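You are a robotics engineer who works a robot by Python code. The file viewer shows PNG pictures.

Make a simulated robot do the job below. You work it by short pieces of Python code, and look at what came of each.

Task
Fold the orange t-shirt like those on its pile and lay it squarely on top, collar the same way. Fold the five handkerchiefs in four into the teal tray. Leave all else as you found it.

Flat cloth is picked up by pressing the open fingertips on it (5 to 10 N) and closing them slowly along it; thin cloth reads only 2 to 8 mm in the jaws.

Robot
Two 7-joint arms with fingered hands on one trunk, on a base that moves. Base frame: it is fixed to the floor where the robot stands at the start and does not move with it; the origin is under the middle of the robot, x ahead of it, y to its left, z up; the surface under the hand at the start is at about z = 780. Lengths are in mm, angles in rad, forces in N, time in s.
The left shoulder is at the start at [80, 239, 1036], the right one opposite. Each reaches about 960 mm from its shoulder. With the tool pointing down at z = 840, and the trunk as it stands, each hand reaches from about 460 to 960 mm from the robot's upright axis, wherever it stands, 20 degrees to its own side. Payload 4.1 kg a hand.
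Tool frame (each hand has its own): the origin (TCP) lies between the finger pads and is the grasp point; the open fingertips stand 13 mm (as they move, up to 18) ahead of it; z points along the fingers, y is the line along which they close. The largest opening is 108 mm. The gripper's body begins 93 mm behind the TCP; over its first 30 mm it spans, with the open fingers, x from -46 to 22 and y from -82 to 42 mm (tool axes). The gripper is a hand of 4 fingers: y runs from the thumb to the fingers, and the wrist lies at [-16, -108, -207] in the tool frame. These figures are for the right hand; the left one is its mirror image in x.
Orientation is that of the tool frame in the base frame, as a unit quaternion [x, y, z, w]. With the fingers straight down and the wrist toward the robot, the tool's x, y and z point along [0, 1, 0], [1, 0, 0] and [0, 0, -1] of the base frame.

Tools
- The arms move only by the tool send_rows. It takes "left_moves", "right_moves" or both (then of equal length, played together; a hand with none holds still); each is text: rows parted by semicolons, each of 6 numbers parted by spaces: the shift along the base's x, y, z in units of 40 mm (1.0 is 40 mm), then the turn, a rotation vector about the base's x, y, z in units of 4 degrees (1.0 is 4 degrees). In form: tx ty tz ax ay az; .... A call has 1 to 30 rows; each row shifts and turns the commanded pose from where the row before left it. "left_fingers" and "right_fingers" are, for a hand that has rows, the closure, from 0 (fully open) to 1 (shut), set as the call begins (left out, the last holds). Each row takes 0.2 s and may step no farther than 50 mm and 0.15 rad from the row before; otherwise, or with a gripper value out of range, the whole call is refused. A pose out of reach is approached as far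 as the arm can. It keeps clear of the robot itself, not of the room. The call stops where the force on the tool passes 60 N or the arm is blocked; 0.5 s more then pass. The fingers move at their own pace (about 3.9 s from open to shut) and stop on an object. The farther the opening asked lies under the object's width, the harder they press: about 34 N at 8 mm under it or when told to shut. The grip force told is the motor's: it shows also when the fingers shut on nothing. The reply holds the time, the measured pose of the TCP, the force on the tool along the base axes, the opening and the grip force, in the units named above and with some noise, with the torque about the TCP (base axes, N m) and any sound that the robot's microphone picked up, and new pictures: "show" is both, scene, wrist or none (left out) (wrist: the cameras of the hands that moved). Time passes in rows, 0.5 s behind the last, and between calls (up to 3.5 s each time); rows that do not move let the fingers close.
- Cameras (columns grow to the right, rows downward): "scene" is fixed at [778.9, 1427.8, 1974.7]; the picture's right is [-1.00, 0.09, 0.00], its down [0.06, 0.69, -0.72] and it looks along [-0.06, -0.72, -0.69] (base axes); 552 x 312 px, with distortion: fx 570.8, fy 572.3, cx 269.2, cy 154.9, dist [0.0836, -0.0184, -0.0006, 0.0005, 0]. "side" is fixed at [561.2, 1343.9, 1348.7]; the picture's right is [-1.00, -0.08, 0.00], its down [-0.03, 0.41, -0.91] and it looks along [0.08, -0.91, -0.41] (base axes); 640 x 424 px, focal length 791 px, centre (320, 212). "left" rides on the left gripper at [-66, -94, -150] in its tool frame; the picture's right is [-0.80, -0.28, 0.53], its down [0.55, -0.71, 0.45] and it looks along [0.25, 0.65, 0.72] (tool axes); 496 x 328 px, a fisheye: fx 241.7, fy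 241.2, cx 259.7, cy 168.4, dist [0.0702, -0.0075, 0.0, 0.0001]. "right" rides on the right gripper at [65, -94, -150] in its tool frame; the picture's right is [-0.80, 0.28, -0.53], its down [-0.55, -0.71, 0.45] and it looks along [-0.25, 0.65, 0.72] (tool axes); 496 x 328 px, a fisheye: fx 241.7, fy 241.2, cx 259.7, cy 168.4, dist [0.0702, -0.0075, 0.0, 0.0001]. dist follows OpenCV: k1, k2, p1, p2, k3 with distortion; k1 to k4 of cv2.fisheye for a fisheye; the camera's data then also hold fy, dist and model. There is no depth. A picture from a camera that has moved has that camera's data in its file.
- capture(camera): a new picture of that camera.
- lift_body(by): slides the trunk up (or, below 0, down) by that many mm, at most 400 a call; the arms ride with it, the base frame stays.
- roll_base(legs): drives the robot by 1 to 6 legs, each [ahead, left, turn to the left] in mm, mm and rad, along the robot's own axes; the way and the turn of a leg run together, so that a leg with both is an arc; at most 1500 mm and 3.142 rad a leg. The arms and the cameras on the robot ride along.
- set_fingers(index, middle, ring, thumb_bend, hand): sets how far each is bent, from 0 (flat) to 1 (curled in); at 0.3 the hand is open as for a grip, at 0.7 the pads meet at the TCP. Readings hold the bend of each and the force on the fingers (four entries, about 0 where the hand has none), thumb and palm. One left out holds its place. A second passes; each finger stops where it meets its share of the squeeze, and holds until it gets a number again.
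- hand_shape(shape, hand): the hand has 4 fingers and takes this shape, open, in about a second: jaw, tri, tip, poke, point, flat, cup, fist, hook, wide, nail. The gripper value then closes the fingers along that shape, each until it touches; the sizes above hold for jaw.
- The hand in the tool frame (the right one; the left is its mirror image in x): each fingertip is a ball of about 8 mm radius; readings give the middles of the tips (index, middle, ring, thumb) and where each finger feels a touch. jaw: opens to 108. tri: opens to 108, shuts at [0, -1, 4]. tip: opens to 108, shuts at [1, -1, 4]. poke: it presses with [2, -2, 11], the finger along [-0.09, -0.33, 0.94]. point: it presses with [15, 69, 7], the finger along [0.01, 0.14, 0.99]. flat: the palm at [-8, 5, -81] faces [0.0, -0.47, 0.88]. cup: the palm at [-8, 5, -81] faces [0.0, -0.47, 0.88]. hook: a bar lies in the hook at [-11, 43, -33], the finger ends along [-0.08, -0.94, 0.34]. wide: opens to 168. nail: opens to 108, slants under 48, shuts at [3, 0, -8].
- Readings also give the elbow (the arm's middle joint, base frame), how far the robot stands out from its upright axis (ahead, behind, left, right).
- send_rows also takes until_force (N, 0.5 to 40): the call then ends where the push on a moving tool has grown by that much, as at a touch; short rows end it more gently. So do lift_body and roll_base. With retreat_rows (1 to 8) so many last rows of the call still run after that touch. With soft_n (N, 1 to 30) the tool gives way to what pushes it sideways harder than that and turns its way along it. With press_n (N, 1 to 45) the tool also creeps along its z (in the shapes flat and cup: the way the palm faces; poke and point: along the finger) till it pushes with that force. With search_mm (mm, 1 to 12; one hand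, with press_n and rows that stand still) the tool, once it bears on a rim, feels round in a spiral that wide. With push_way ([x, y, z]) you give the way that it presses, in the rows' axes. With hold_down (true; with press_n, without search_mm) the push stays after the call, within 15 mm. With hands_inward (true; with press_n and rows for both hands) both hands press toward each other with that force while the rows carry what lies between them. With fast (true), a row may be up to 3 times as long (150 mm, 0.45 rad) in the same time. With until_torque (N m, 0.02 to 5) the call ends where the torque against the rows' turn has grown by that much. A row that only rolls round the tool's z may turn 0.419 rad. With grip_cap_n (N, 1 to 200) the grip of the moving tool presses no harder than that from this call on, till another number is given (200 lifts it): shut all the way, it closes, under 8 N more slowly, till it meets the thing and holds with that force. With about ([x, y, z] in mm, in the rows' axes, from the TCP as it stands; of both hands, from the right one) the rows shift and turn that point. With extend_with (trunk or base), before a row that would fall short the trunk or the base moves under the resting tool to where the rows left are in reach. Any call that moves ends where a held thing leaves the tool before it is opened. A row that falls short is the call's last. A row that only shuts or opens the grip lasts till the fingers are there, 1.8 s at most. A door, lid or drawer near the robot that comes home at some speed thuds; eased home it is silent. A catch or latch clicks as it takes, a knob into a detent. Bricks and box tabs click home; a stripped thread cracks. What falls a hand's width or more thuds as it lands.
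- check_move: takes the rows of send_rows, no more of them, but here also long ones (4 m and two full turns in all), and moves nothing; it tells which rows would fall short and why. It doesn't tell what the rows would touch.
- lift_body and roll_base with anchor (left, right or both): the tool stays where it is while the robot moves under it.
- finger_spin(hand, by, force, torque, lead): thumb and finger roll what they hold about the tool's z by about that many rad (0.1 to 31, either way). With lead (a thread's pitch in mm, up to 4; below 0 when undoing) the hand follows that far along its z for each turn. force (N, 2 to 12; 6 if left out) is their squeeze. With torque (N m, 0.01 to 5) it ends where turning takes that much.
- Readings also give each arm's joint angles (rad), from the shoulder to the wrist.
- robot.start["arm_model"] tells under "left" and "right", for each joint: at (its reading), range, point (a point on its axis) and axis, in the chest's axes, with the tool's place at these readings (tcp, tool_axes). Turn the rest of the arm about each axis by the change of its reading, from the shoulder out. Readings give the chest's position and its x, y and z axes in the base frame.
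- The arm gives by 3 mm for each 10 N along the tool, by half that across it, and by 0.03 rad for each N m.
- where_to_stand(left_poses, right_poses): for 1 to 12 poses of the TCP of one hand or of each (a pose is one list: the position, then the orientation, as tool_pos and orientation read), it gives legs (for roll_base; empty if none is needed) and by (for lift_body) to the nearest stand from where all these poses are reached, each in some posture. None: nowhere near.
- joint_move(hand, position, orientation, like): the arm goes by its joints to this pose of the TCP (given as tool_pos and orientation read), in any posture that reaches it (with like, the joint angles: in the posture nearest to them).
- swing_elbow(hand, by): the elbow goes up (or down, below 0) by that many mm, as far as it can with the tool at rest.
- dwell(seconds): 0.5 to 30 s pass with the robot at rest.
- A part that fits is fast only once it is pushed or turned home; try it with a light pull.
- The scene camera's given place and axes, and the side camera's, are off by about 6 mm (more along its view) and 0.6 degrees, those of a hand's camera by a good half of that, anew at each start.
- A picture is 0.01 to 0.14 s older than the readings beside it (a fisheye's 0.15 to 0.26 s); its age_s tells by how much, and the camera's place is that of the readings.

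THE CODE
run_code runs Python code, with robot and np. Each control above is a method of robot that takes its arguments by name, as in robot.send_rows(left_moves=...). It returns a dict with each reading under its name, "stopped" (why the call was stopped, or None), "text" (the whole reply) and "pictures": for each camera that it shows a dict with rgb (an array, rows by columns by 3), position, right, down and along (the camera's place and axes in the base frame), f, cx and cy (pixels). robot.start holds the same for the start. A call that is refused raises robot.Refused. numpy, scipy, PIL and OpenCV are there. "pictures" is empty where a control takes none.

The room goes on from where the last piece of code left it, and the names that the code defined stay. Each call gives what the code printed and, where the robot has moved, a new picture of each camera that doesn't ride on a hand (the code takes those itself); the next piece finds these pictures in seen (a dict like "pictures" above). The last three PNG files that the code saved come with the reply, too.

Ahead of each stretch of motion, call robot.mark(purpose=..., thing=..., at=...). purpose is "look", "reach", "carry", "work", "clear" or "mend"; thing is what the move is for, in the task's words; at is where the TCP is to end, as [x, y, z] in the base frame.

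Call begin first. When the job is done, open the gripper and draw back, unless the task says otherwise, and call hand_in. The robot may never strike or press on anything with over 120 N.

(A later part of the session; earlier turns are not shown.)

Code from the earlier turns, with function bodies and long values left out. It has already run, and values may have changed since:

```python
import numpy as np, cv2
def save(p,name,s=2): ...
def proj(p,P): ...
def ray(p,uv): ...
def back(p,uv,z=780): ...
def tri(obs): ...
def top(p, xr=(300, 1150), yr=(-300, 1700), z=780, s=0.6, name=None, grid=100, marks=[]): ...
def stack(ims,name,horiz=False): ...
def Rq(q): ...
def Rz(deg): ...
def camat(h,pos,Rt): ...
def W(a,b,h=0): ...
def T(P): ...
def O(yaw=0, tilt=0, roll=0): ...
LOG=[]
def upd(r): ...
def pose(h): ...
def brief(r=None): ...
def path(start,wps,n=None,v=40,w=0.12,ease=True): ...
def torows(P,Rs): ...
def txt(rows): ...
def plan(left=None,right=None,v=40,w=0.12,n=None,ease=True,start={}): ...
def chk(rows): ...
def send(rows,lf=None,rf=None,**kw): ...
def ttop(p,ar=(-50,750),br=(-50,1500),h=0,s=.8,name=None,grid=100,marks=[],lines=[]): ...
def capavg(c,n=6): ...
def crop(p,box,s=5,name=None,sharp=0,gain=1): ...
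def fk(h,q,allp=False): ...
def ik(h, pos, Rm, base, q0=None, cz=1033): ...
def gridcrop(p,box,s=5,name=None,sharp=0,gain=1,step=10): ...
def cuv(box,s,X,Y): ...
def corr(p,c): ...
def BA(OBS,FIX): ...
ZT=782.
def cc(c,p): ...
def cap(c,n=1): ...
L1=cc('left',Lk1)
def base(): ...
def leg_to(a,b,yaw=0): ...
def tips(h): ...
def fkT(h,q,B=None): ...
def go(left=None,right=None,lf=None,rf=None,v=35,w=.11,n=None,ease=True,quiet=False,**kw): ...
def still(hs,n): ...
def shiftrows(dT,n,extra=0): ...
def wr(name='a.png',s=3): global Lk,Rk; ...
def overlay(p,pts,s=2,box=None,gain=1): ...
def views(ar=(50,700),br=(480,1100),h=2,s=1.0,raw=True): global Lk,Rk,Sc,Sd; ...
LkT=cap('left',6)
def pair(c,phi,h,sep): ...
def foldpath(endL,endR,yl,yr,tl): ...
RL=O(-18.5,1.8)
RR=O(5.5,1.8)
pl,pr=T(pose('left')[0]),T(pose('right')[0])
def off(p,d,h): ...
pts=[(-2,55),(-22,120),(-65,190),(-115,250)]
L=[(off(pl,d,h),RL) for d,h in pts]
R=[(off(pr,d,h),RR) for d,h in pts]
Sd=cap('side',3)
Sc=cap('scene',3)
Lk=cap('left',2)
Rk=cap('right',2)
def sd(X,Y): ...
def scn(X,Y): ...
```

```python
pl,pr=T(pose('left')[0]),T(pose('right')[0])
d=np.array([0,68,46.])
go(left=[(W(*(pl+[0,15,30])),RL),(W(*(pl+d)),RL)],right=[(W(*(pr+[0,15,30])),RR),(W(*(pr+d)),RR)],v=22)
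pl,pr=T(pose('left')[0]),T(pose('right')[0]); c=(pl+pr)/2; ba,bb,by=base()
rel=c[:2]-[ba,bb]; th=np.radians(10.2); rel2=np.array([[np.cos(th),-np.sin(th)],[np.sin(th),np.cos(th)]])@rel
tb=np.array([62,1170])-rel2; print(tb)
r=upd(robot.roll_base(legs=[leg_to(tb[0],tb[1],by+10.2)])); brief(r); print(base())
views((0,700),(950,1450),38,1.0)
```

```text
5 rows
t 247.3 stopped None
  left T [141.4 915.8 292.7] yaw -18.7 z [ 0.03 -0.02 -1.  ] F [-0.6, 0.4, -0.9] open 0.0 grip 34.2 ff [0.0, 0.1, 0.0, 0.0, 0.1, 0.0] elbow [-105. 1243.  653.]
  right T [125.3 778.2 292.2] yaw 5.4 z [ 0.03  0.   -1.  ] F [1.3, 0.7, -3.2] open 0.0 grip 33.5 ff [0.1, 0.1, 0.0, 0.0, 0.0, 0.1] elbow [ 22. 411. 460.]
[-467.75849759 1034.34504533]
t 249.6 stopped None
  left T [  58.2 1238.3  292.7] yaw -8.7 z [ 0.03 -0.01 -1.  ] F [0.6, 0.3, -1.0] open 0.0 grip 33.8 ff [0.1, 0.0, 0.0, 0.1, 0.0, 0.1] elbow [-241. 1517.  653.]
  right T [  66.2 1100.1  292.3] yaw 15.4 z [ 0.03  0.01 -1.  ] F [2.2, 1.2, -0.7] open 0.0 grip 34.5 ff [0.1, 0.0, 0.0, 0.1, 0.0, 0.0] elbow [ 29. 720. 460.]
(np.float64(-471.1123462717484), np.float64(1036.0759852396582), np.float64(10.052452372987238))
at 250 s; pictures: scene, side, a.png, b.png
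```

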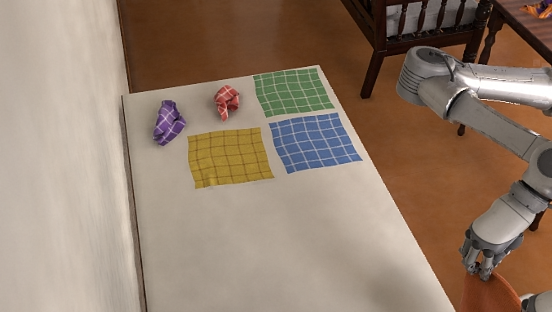

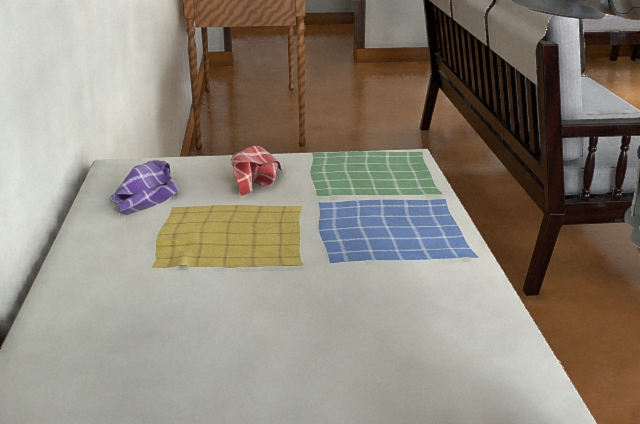

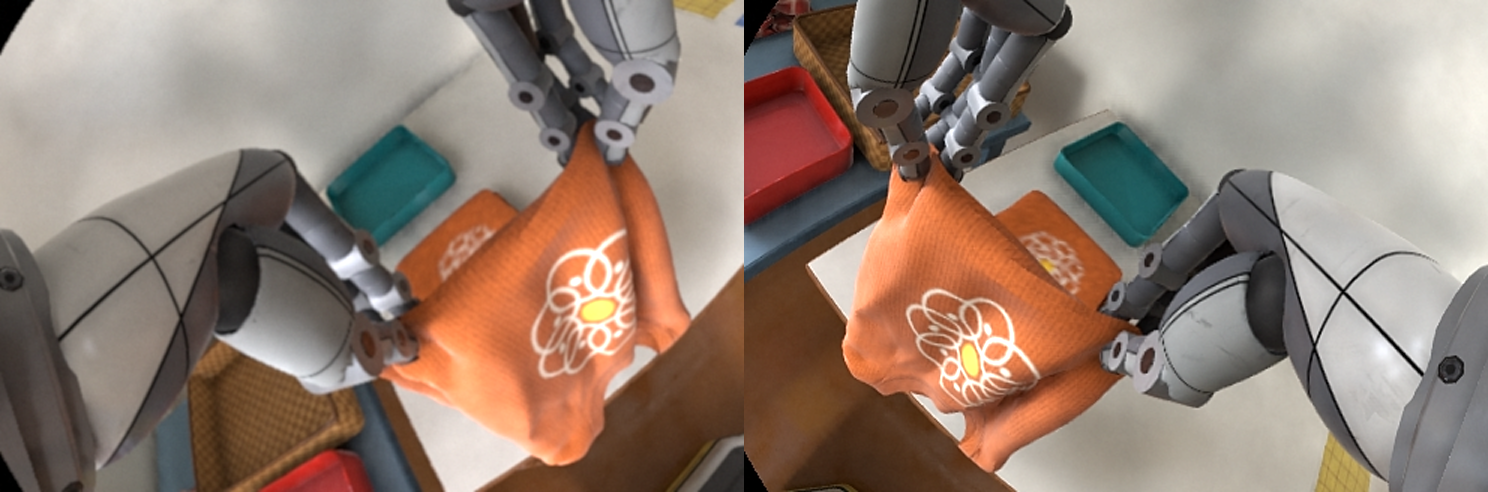

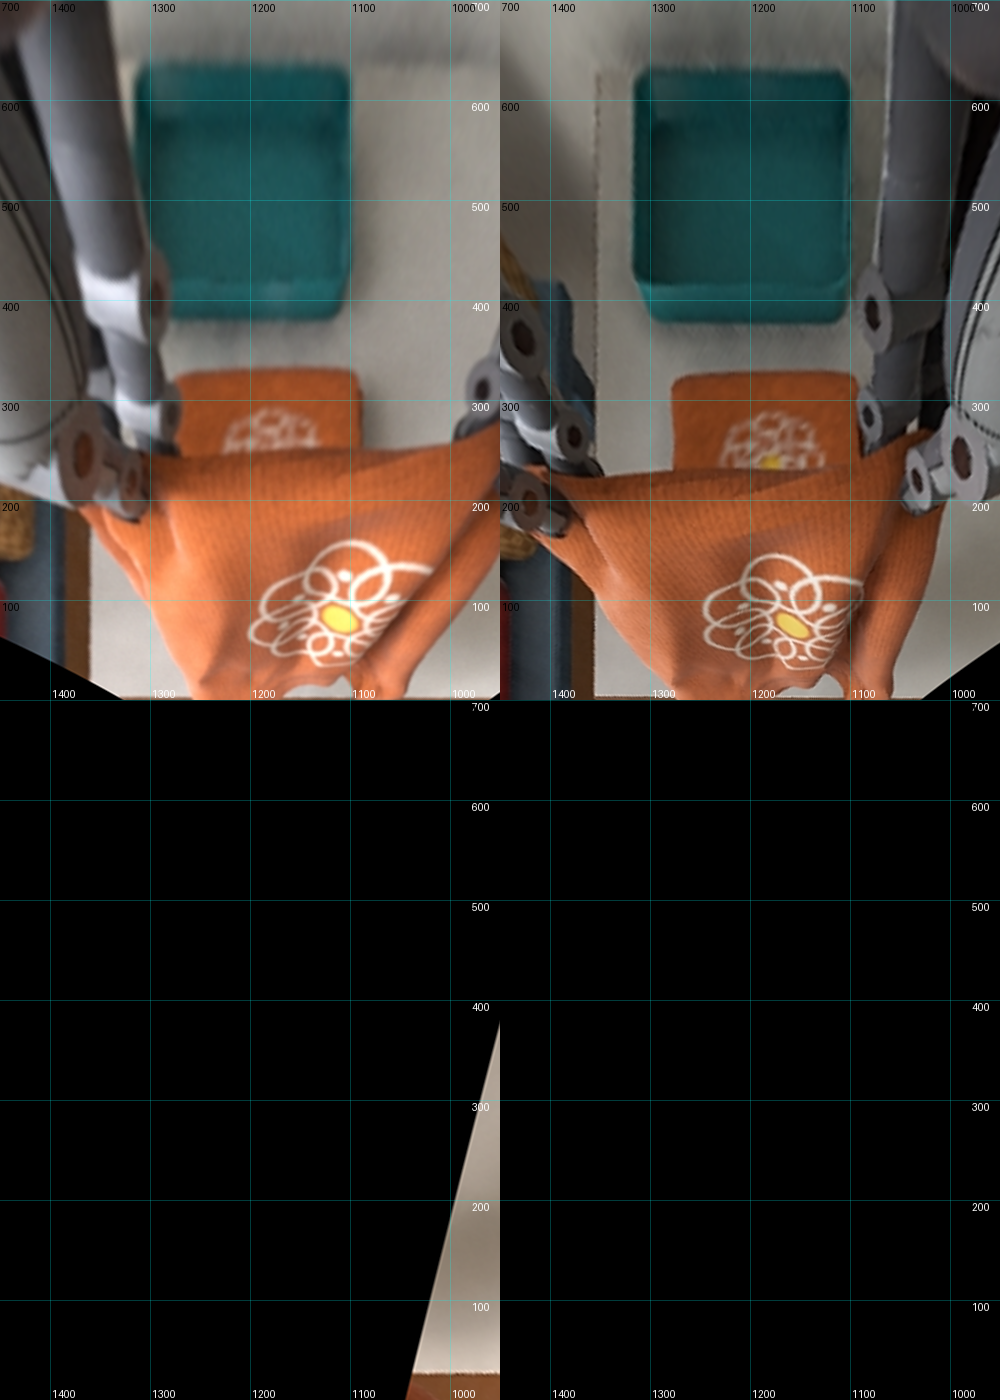

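```python
LkP,RkP=Lk,Rk
pl,pr=T(pose('left')[0]),T(pose('right')[0]); hd=(pl-pr)[:2]/2
RL,RR=pose('left')[1],pose('right')[1]
def bax(a): return 1185+(a-329)*np.tan(np.radians(3.3))
pts=[(68,264),(125,256),(185,215),(245,160),(294,106),(303,64)]
L=[(W(a+hd[0],bax(a)+hd[1],h),O(-8.7,1.8-8*max(0,(a-185)/118))) for a,h in pts]
R=[(W(a-hd[0],bax(a)-hd[1],h),O(15.4,1.8-8*max(0,(a-185)/118))) for a,h in pts]
go(L,R,v=22)
views((0,450),(1000,1400),50,1.3)
```

```text
19 rows
t 255.6 stopped None
  left T [ 299.5 1251.6   64.2] yaw -8.6 z [-0.11  0.01 -0.99] F [0.1, 1.8, 1.9] open 0.0 grip 33.5 ff [0.0, 0.0, 0.0, 0.0, 0.0, 0.0] elbow [ -59. 1397.  462.]
  right T [ 306.6 1113.8   64.5] yaw 15.6 z [-0.1  -0.03 -0.99] F [1.6, 0.5, 0.2] open 0.0 grip 34.0 ff [0.0, 0.0, 0.1, 0.0, 0.0, 0.0] elbow [ 39. 789. 328.]
at 256 s; pictures: scene, side, a.png, b.png
```

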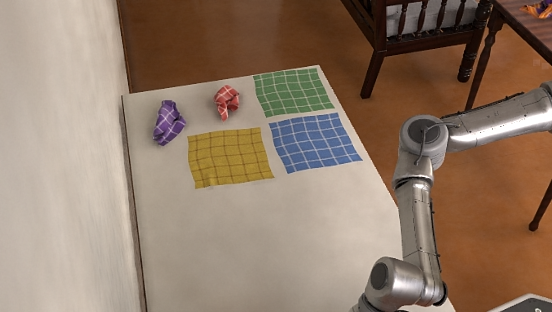

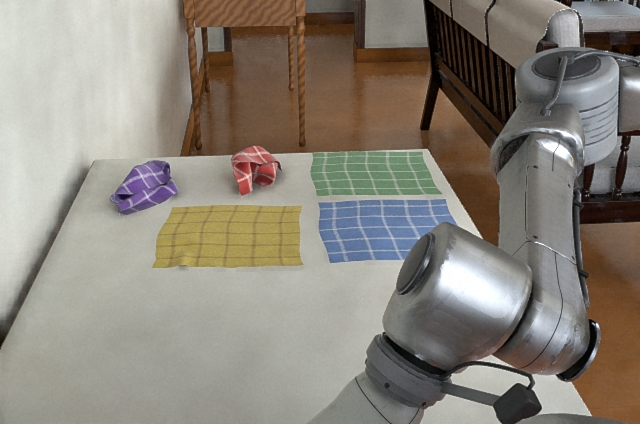

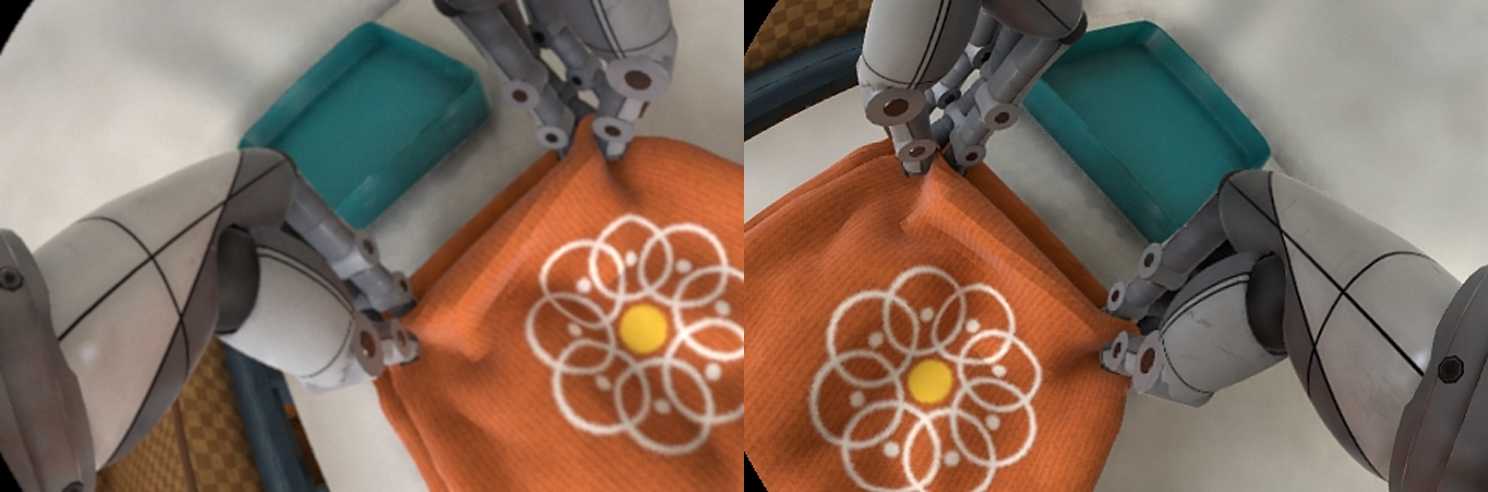

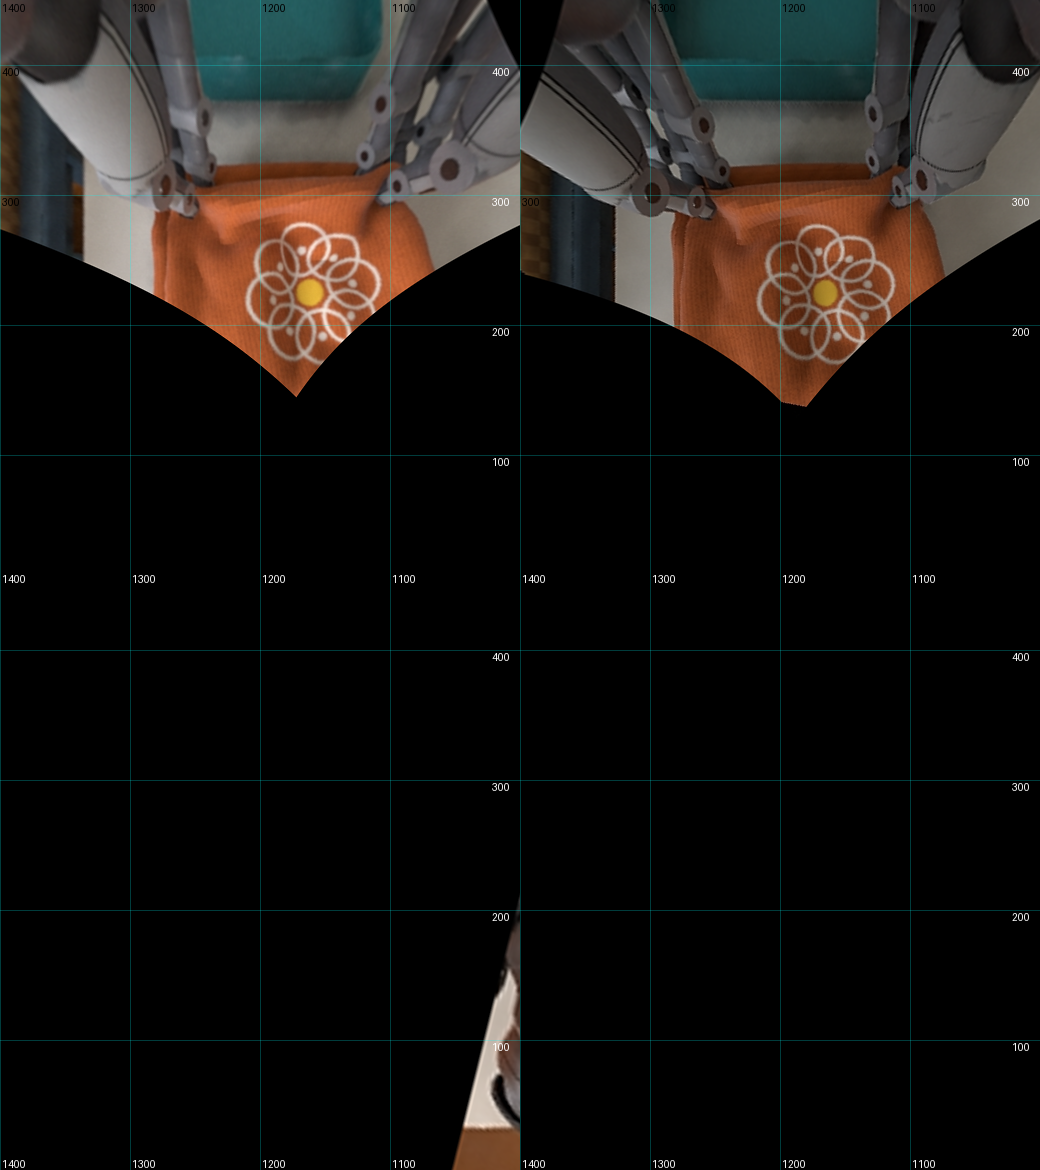

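```python
robot.mark(purpose="clear",thing="orange t-shirt",at=list(W(130,1260,190)))
rows={h:np.r_[np.zeros((1,6)),shiftrows((20,1,3),6)] for h in('left','right')}
r=send(rows,lf=.63,rf=.63); brief(r)
L=[(W(322,1254,105),O(-9,-4)),(W(260,1262,170),O(-12,0)),(W(130,1275,200),O(-20,0))]
R=[(W(329,1114,105),O(15,-4)),(W(260,1095,170),O(16,0)),(W(130,1060,200),O(20,0))]
go(L,R,v=35)
views((0,450),(1000,1400),50,1.3)
```

```text
t 258.4 stopped None
  left T [ 319.6 1252.4   66.8] yaw -8.5 z [-0.11  0.01 -0.99] F [0.2, 1.1, -0.4] open 41.2 grip 0.1 ff [0.0, 0.0, 0.0, 0.1, 0.0, 0.0] elbow [ -53. 1387.  449.]
  right T [ 327.5 1114.9   67.1] yaw 15.2 z [-0.1  -0.03 -0.99] F [0.4, 0.3, -0.3] open 40.2 grip 0.0 ff [0.1, 0.0, 0.0, 0.1, 0.0, 0.1] elbow [ 40. 803. 330.]
9 rows
t 260.8 stopped None
  left T [ 129.5 1274.9  200.2] yaw -20.2 z [ 0.    0.01 -1.  ] F [-1.1, 0.2, 0.0] open 41.2 grip 0.0 ff [0.0, 0.0, 0.0, 0.0, 0.0, 0.0] elbow [-187. 1538.  571.]
  right T [ 130.4 1059.1  199.5] yaw 20.1 z [ 0. -0. -1.] F [2.6, 0.4, -2.6] open 40.2 grip 0.1 ff [0.0, 0.0, 0.1, 0.0, 0.0, 0.0] elbow [ 13. 664. 399.]
at 261 s; pictures: scene, side, a.png, b.png
```

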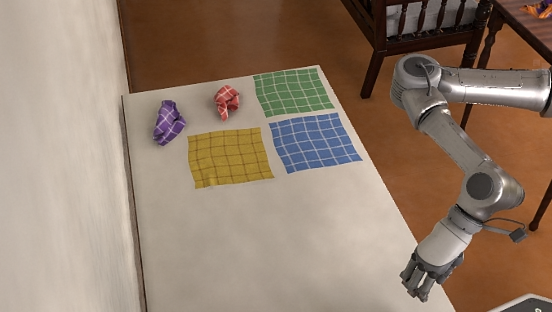

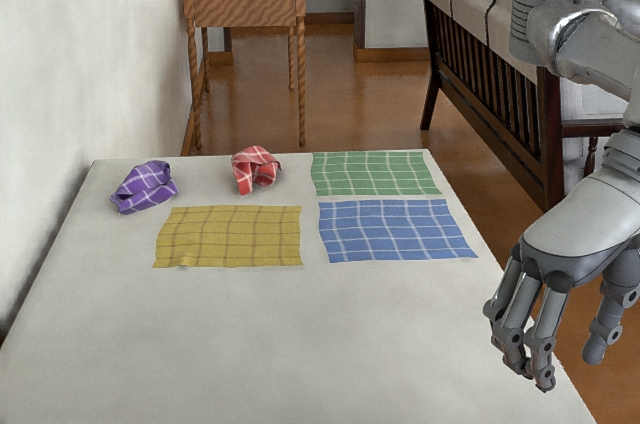

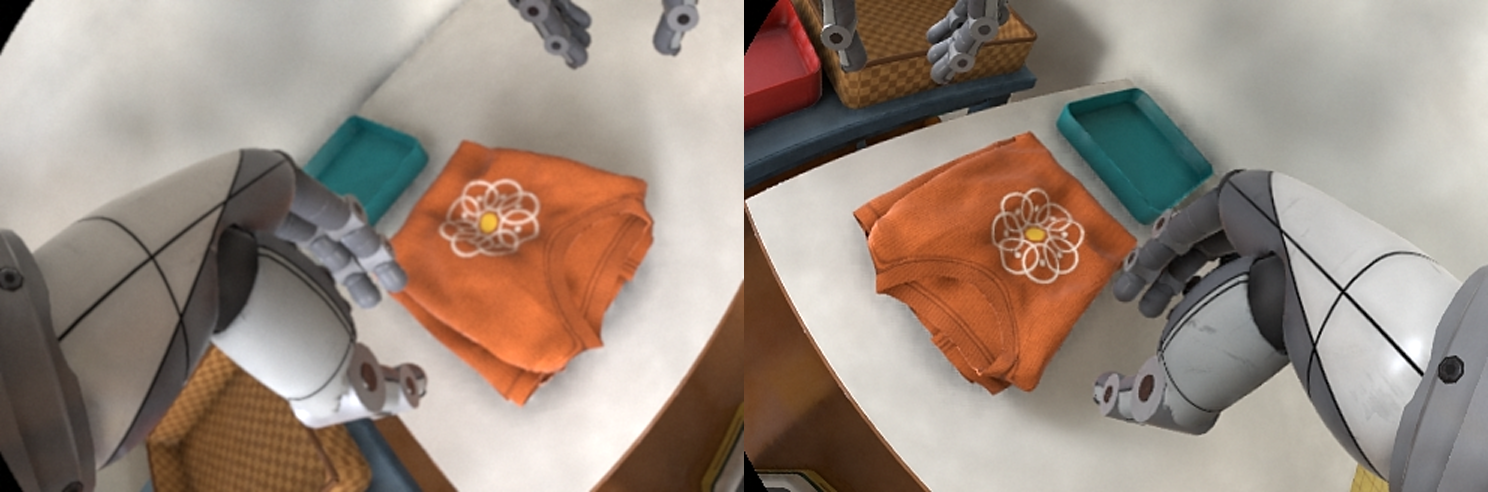

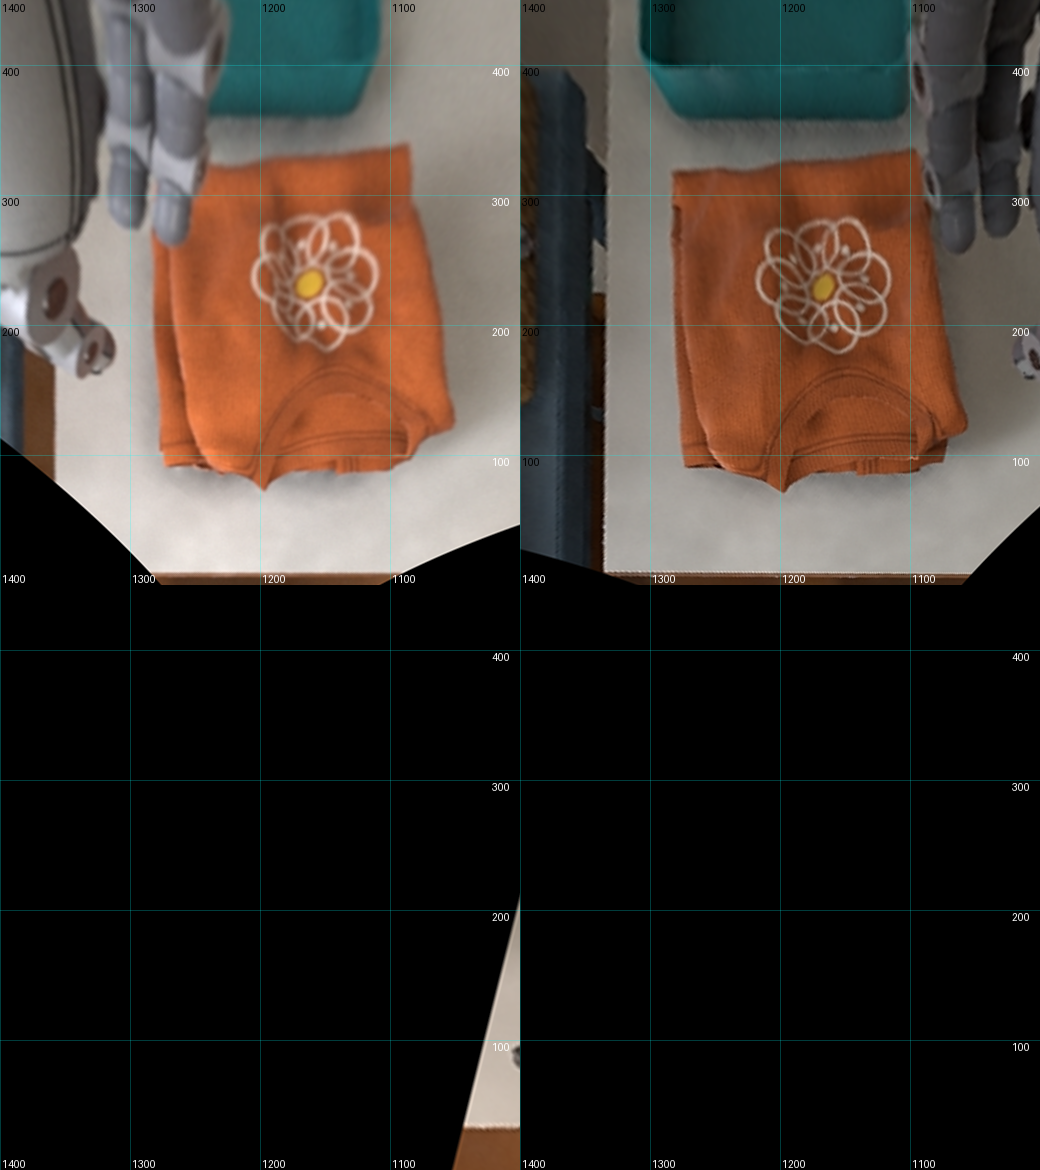

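```python
Lk=cap('left',4);Rk=cap('right',4); LkS,RkS=Lk,Rk
pile=[(324,1283),(333,1094),(122,1074),(113,1272),(324,1283)]
stack([ttop(Lk,(40,380),(1020,1330),55,2.4,grid=50,lines=[pile]),ttop(Rk,(40,380),(1020,1330),55,2.4,grid=50,lines=[pile])],'b.png',True)
stack([crop(Lk,(245,80,450,285),3.7),crop(Rk,(60,75,275,280),3.7,gain=1.2)],'a.png',True)
```

```text
at 261 s; pictures: b.png, a.png
```

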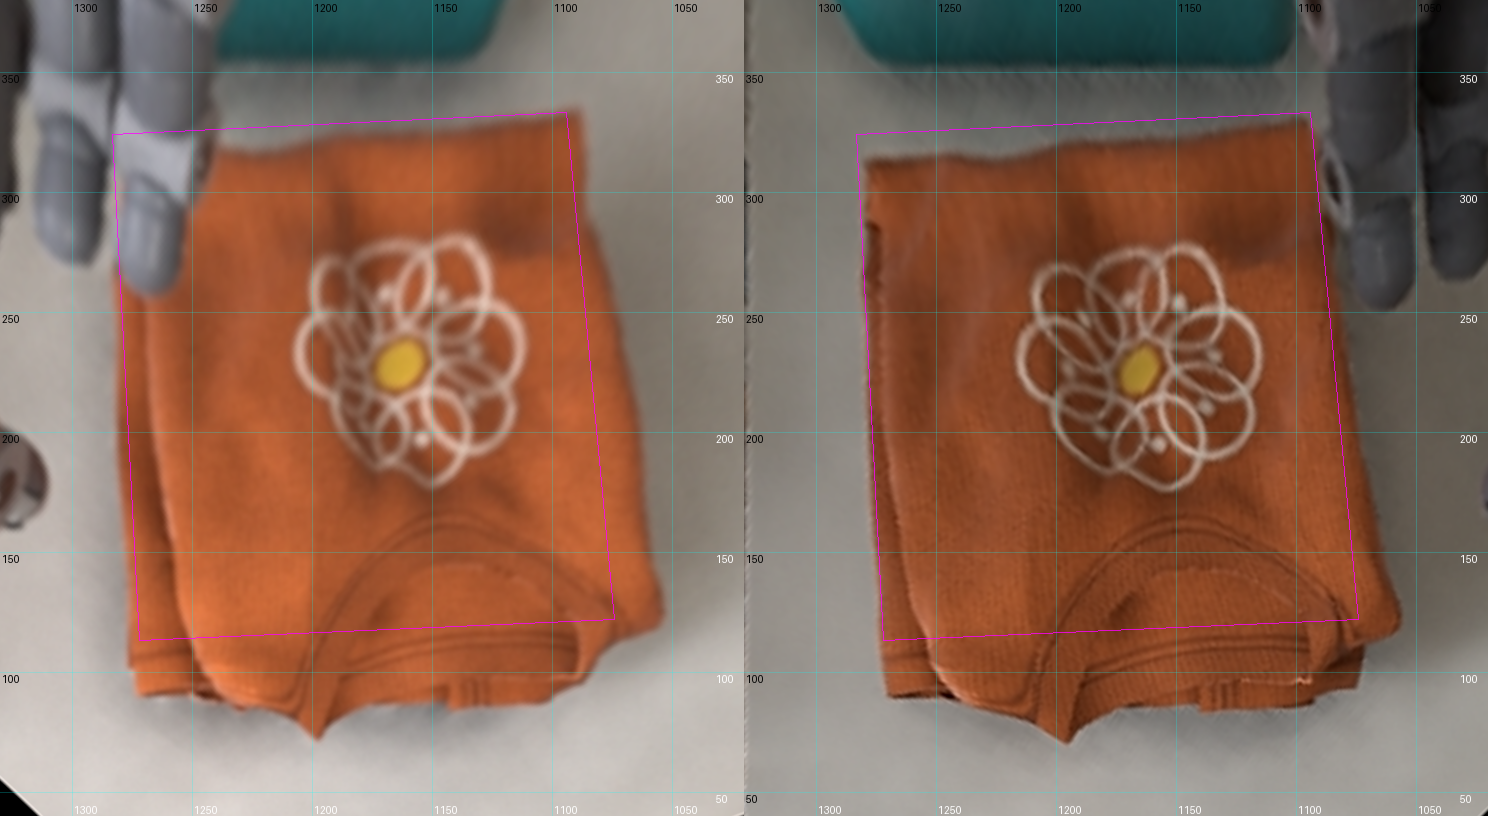

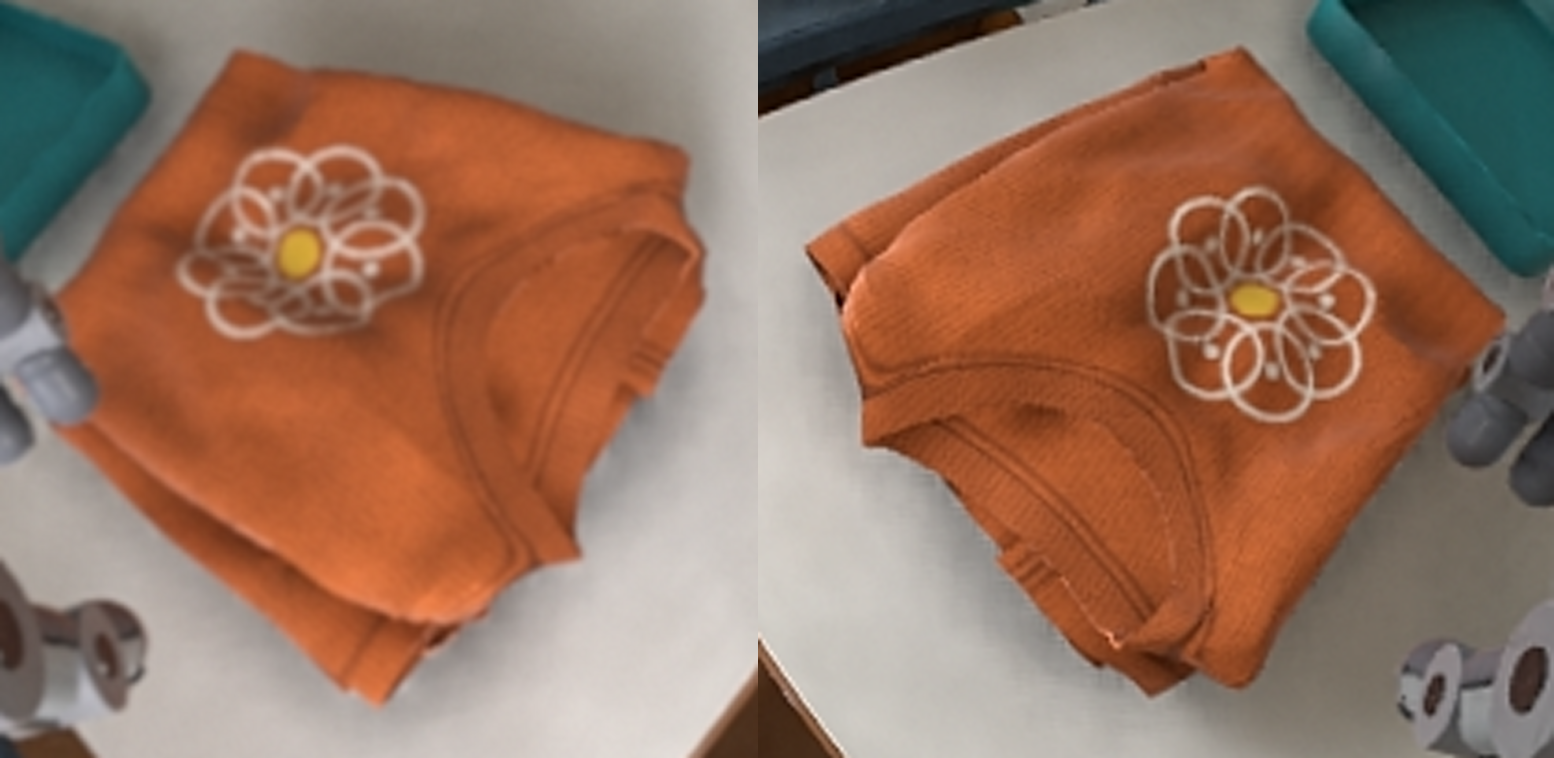

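```python
robot.mark(purpose="reach",thing="yellow handkerchief",at=list(W(505,470,15)))
r=upd(robot.roll_base(legs=[leg_to(-352,385,0)])); brief(r); print(base())
views((0,700),(0,560),1,1.0)
```

```text
t 264.6 stopped None
  left T [280.8 521.  200.7] yaw -30.7 z [ 0.  0. -1.] F [0.0, 0.6, 0.1] open 41.2 grip 0.1 ff [0.0, 0.1, 0.0, 0.1, 0.0, 0.0] elbow [ 17. 836. 571.]
  right T [242.3 308.8 200. ] yaw 9.8 z [ 0. -0. -1.] F [2.0, -0.8, -0.6] open 40.2 grip 0.1 ff [0.0, 0.1, 0.0, 0.1, 0.0, 0.1] elbow [ 57. -60. 399.]
(np.float64(-351.4389269680725), np.float64(389.0573744469186), np.float64(-0.2607879393675798))
at 265 s; pictures: scene, side, a.png, b.png
```

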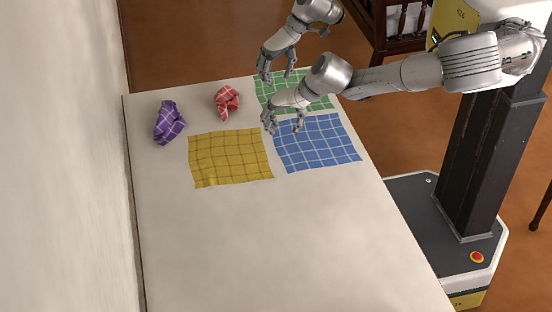

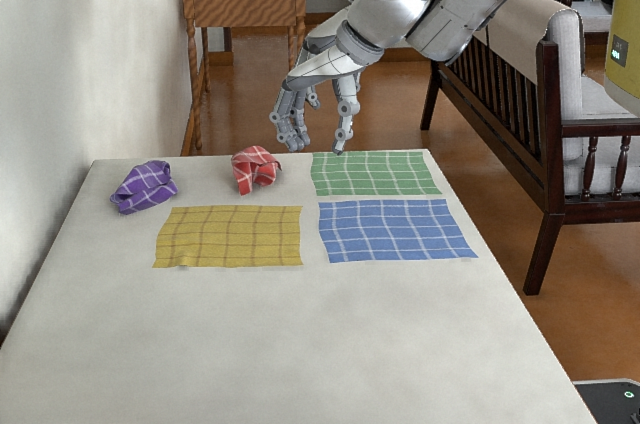

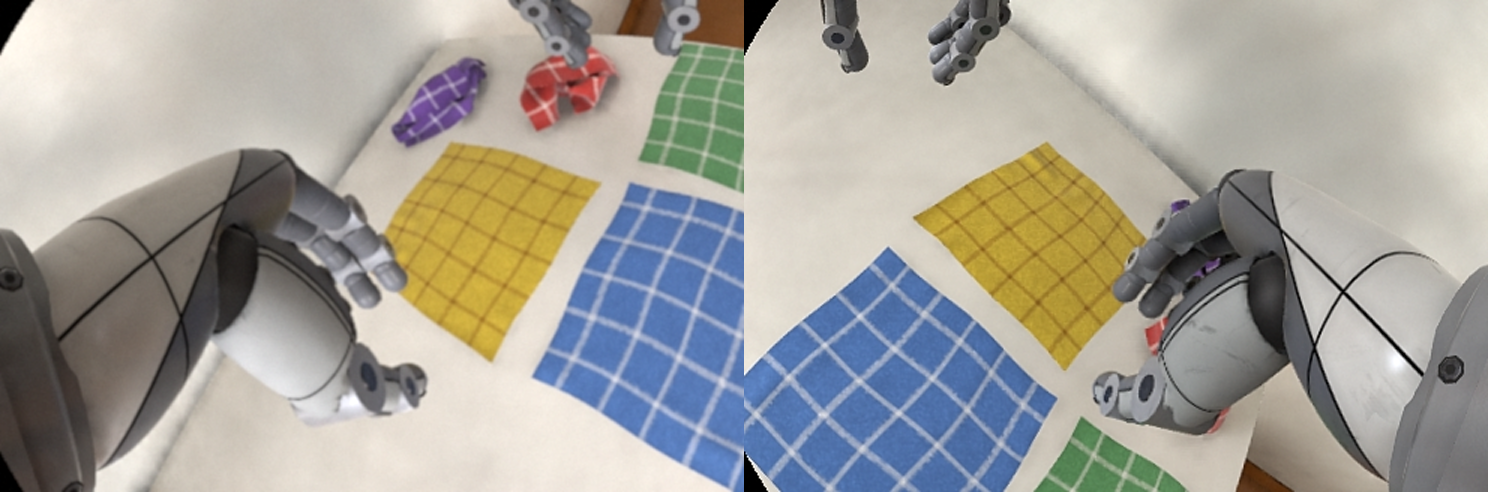

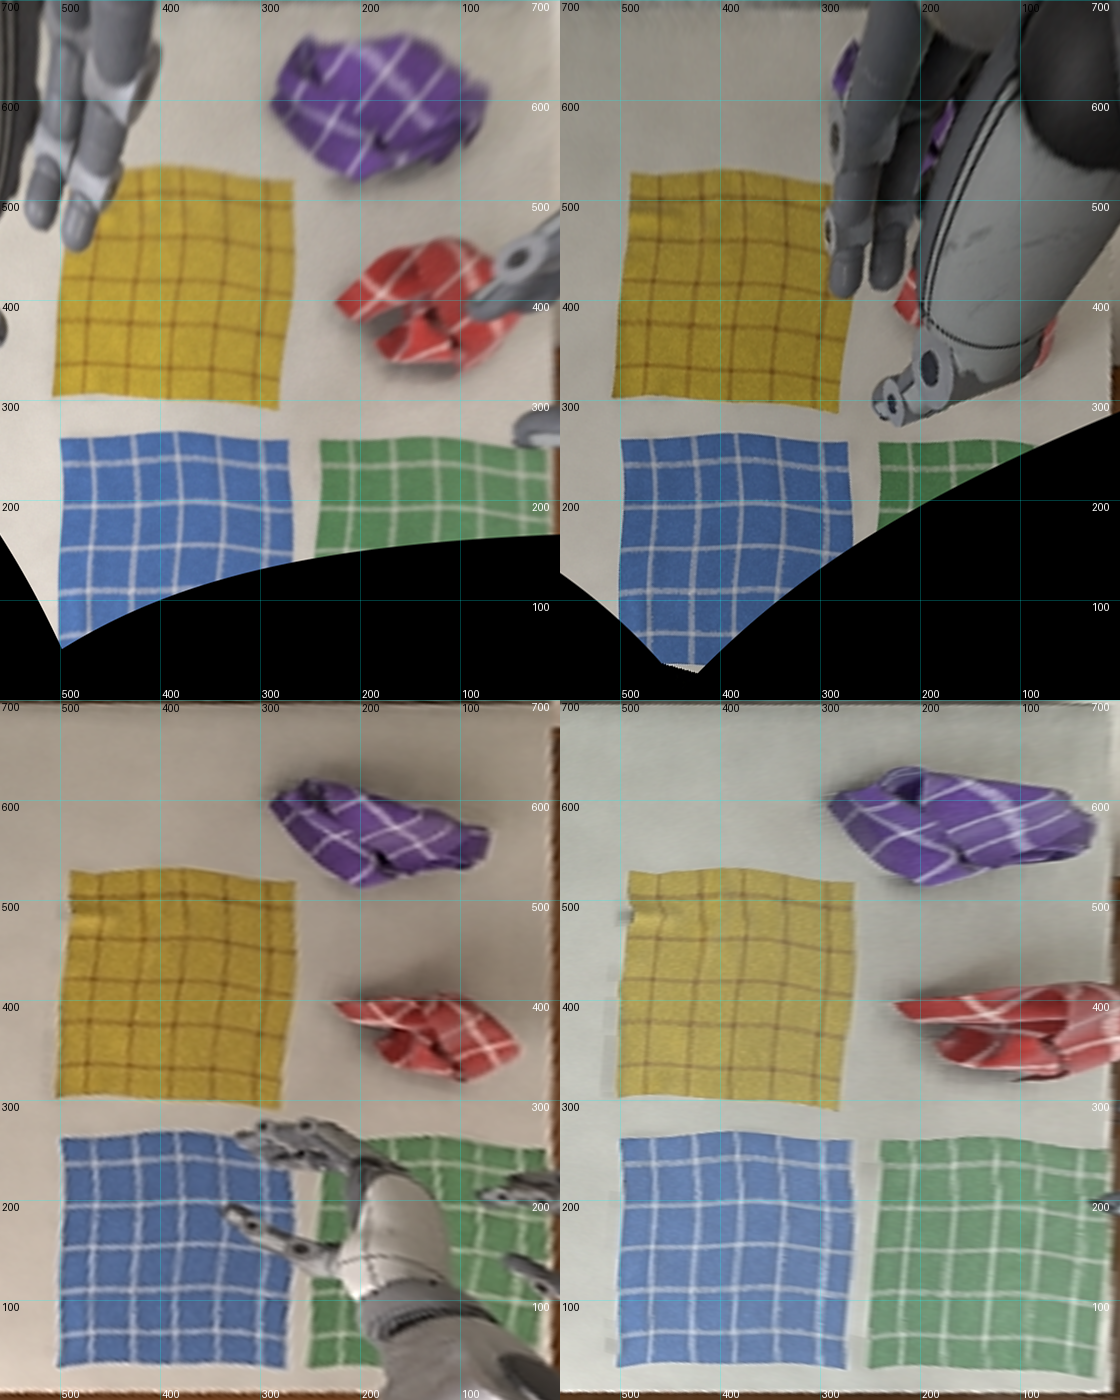

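```python
RL=O(-11,1.8);RR=O(4,1.8)
go(left=[(W(440,485,110),O(-16,1.8)),(W(503,473,40),RL),(W(503,473,14.5),RL)],right=[(W(420,295,115),O(6,1.8)),(W(495,288,40),RR),(W(495,288,14.5),RR)],lf=.73,rf=.73,v=35)
r=send(still(['left','right'],3),press_n=6); brief(r)
wr('a.png')
rows={h:shiftrows((-11,1,0),4,3) for h in('left','right')}
r=send(rows,lf=1,rf=1,press_n=6); brief(r)
wr('b.png')
```

```text
11 rows
t 267.3 stopped None
  left T [503.7 472.   14.5] yaw -11.1 z [ 0.03 -0.   -1.  ] F [-0.2, 0.7, 0.6] open 30.5 grip 0.0 ff [0.1, 0.0, 0.1, 0.0, 0.1, 0.0] elbow [124. 660. 382.]
  right T [495.3 286.9  14.2] yaw 3.9 z [ 0.04  0.   -1.  ] F [1.7, 1.1, -1.5] open 29.0 grip 0.0 ff [0.0, 0.0, 0.0, 0.0, 0.1, 0.0] elbow [ 98.  75. 288.]
t 268.4 stopped None
  left T [503.9 472.   12.8] yaw -11.1 z [ 0.03 -0.   -1.  ] F [-0.1, -0.2, 6.0] open 28.5 grip 0.1 ff [0.0, 0.0, 0.0, 0.0, 0.2, 0.0] elbow [124. 656. 378.]
  right T [494.7 287.7  10.8] yaw 4.0 z [ 0.03  0.   -1.  ] F [0.2, 0.7, 8.0] open 28.8 grip 0.1 ff [0.0, 0.0, 0.1, 0.1, 4.9, 0.0] elbow [ 98.  79. 285.]
t 270.3 stopped None
  left T [492.1 473.6  13.1] yaw -11.1 z [ 0.03 -0.   -1.  ] F [-0.3, 0.0, 6.7] open 0.0 grip 33.6 ff [0.0, 0.1, 0.0, 0.0, 0.1, 0.0] elbow [123. 671. 383.]
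  right T [484.4 288.7  11.2] yaw 4.0 z [ 0.04  0.   -1.  ] F [2.9, 0.7, 5.9] open 0.0 grip 34.1 ff [0.0, 0.0, 0.0, 0.0, 0.1, 0.0] elbow [ 95.  68. 283.]
at 270 s; pictures: scene, side, a.png, b.png
```

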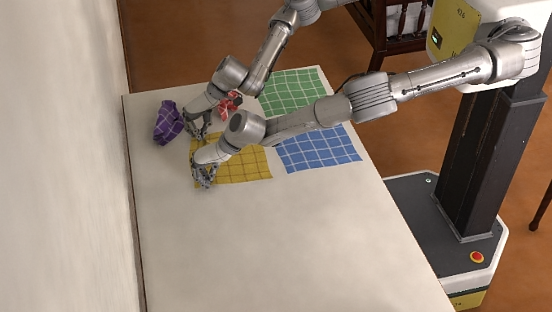

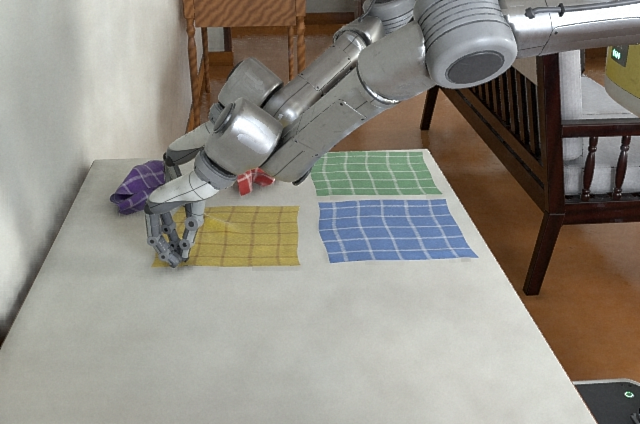

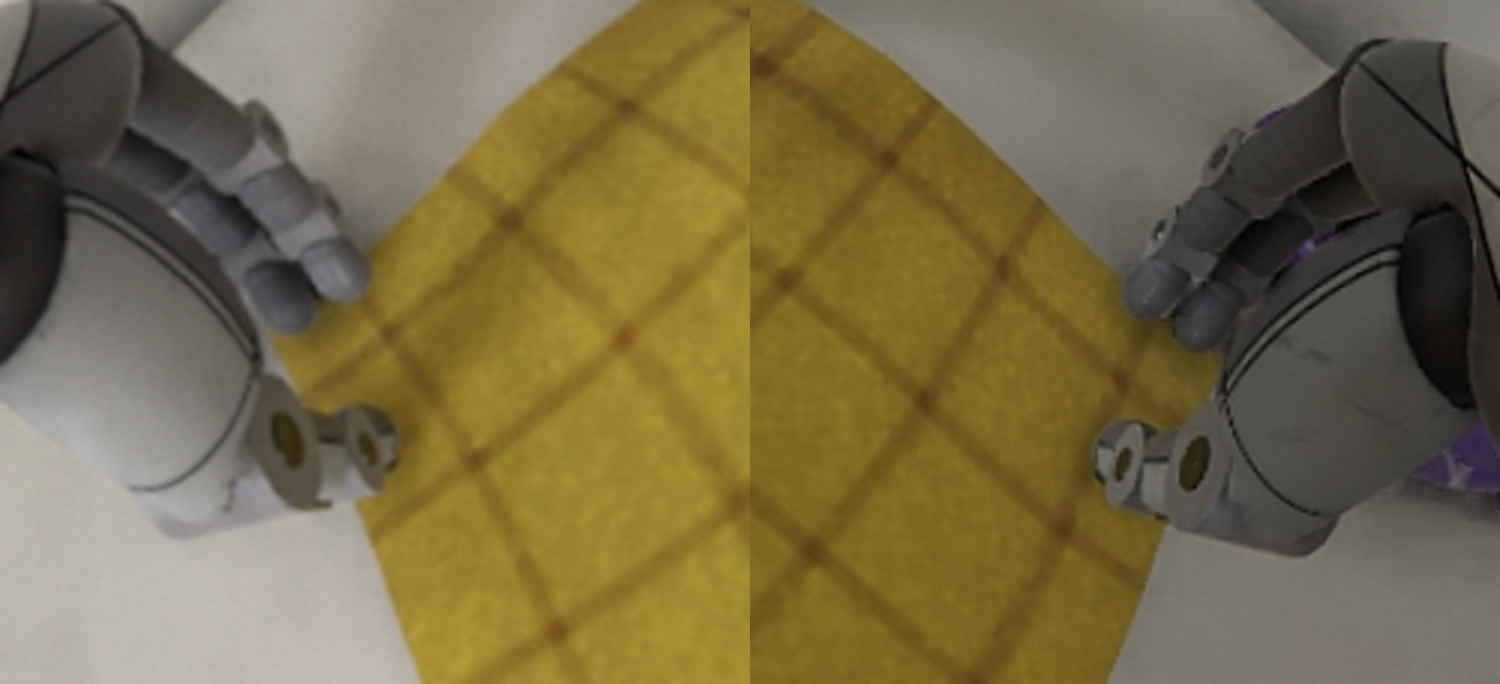

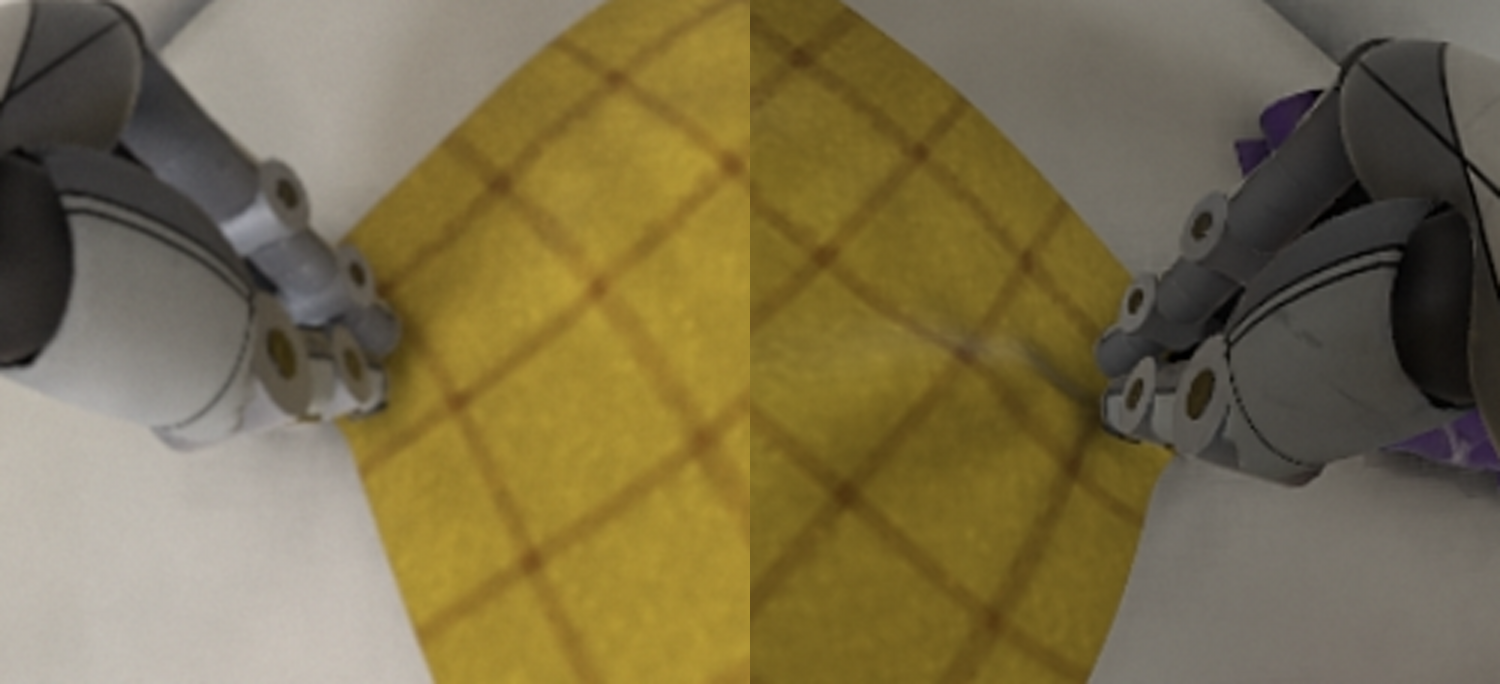

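```python
for s in LOG[-2:]:
    print([l for l in s.split('\n') if 'fingertips' in l or 'touch' in l or 'finger forces' in l or 'torque' in l])
robot.mark(purpose="work",thing="yellow handkerchief",at=list(W(340,484,18)))
r=send({h:shiftrows((-4,0,26),3) for h in('left','right')}); brief(r)
wr('a.png')
Sd=cap('side',3); crop(Sd,(120,150,320,290),6,'b.png')
```

```text
['left_wrist_torque: [-0.06, 0.08, 0.01]', 'left_finger forces: [0.0, 0.0, 0.0, 0.0, 0.2, 0.0]', 'left_fingertips: [[-9.5, 22.5, 4.4], [8.8, 22.9, 4.1], [27.3, 22.6, 0.0], [1.0, -22.6, 2.7]]', 'right_wrist_torque: [-0.09, 0.21, 0.09]', 'right_finger forces: [0.0, 0.0, 0.1, 0.1, 4.9, 0.0]', 'right_fingertips: [[8.0, 22.0, 3.9], [-10.2, 22.5, 5.0], [-27.1, 23.2, -0.3], [-0.3, -22.0, 3.1]]', 'right_touch: [-, -, -, [3.3, -25.4, 13.3]]']
['left_wrist_torque: [-0.11, 0.3, 0.01]', 'left_finger forces: [0.0, 0.1, 0.0, 0.0, 0.1, 0.0]', 'left_fingertips: [[-8.3, 2.7, 4.7], [9.0, 1.0, 4.7], [27.3, 0.0, 0.9], [-0.7, -5.9, 4.4]]', 'right_wrist_torque: [0.0, 0.01, 0.14]', 'right_finger forces: [0.0, 0.0, 0.0, 0.0, 0.1, 0.0]', 'right_fingertips: [[7.6, 1.5, 4.2], [-9.4, 1.6, 5.4], [-27.1, 1.2, -0.5], [1.1, -7.0, 4.1]]']
t 272.2 stopped None
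  left T [488.5 473.3  34.8] yaw -11.1 z [ 0.03 -0.   -1.  ] F [0.7, 0.1, -0.3] open 0.0 grip 2.6 ff [0.1, 0.0, 0.0, 0.1, 0.0, 0.1] elbow [122. 681. 402.]
  right T [480.7 287.5  31.8] yaw 4.0 z [ 0.03  0.   -1.  ] F [1.2, -0.3, -2.5] open 0.0 grip 2.7 ff [0.0, 0.1, 0.0, 0.0, 0.0, 0.1] elbow [ 95.  56. 294.]
at 272 s; pictures: scene, side, a.png, b.png
```

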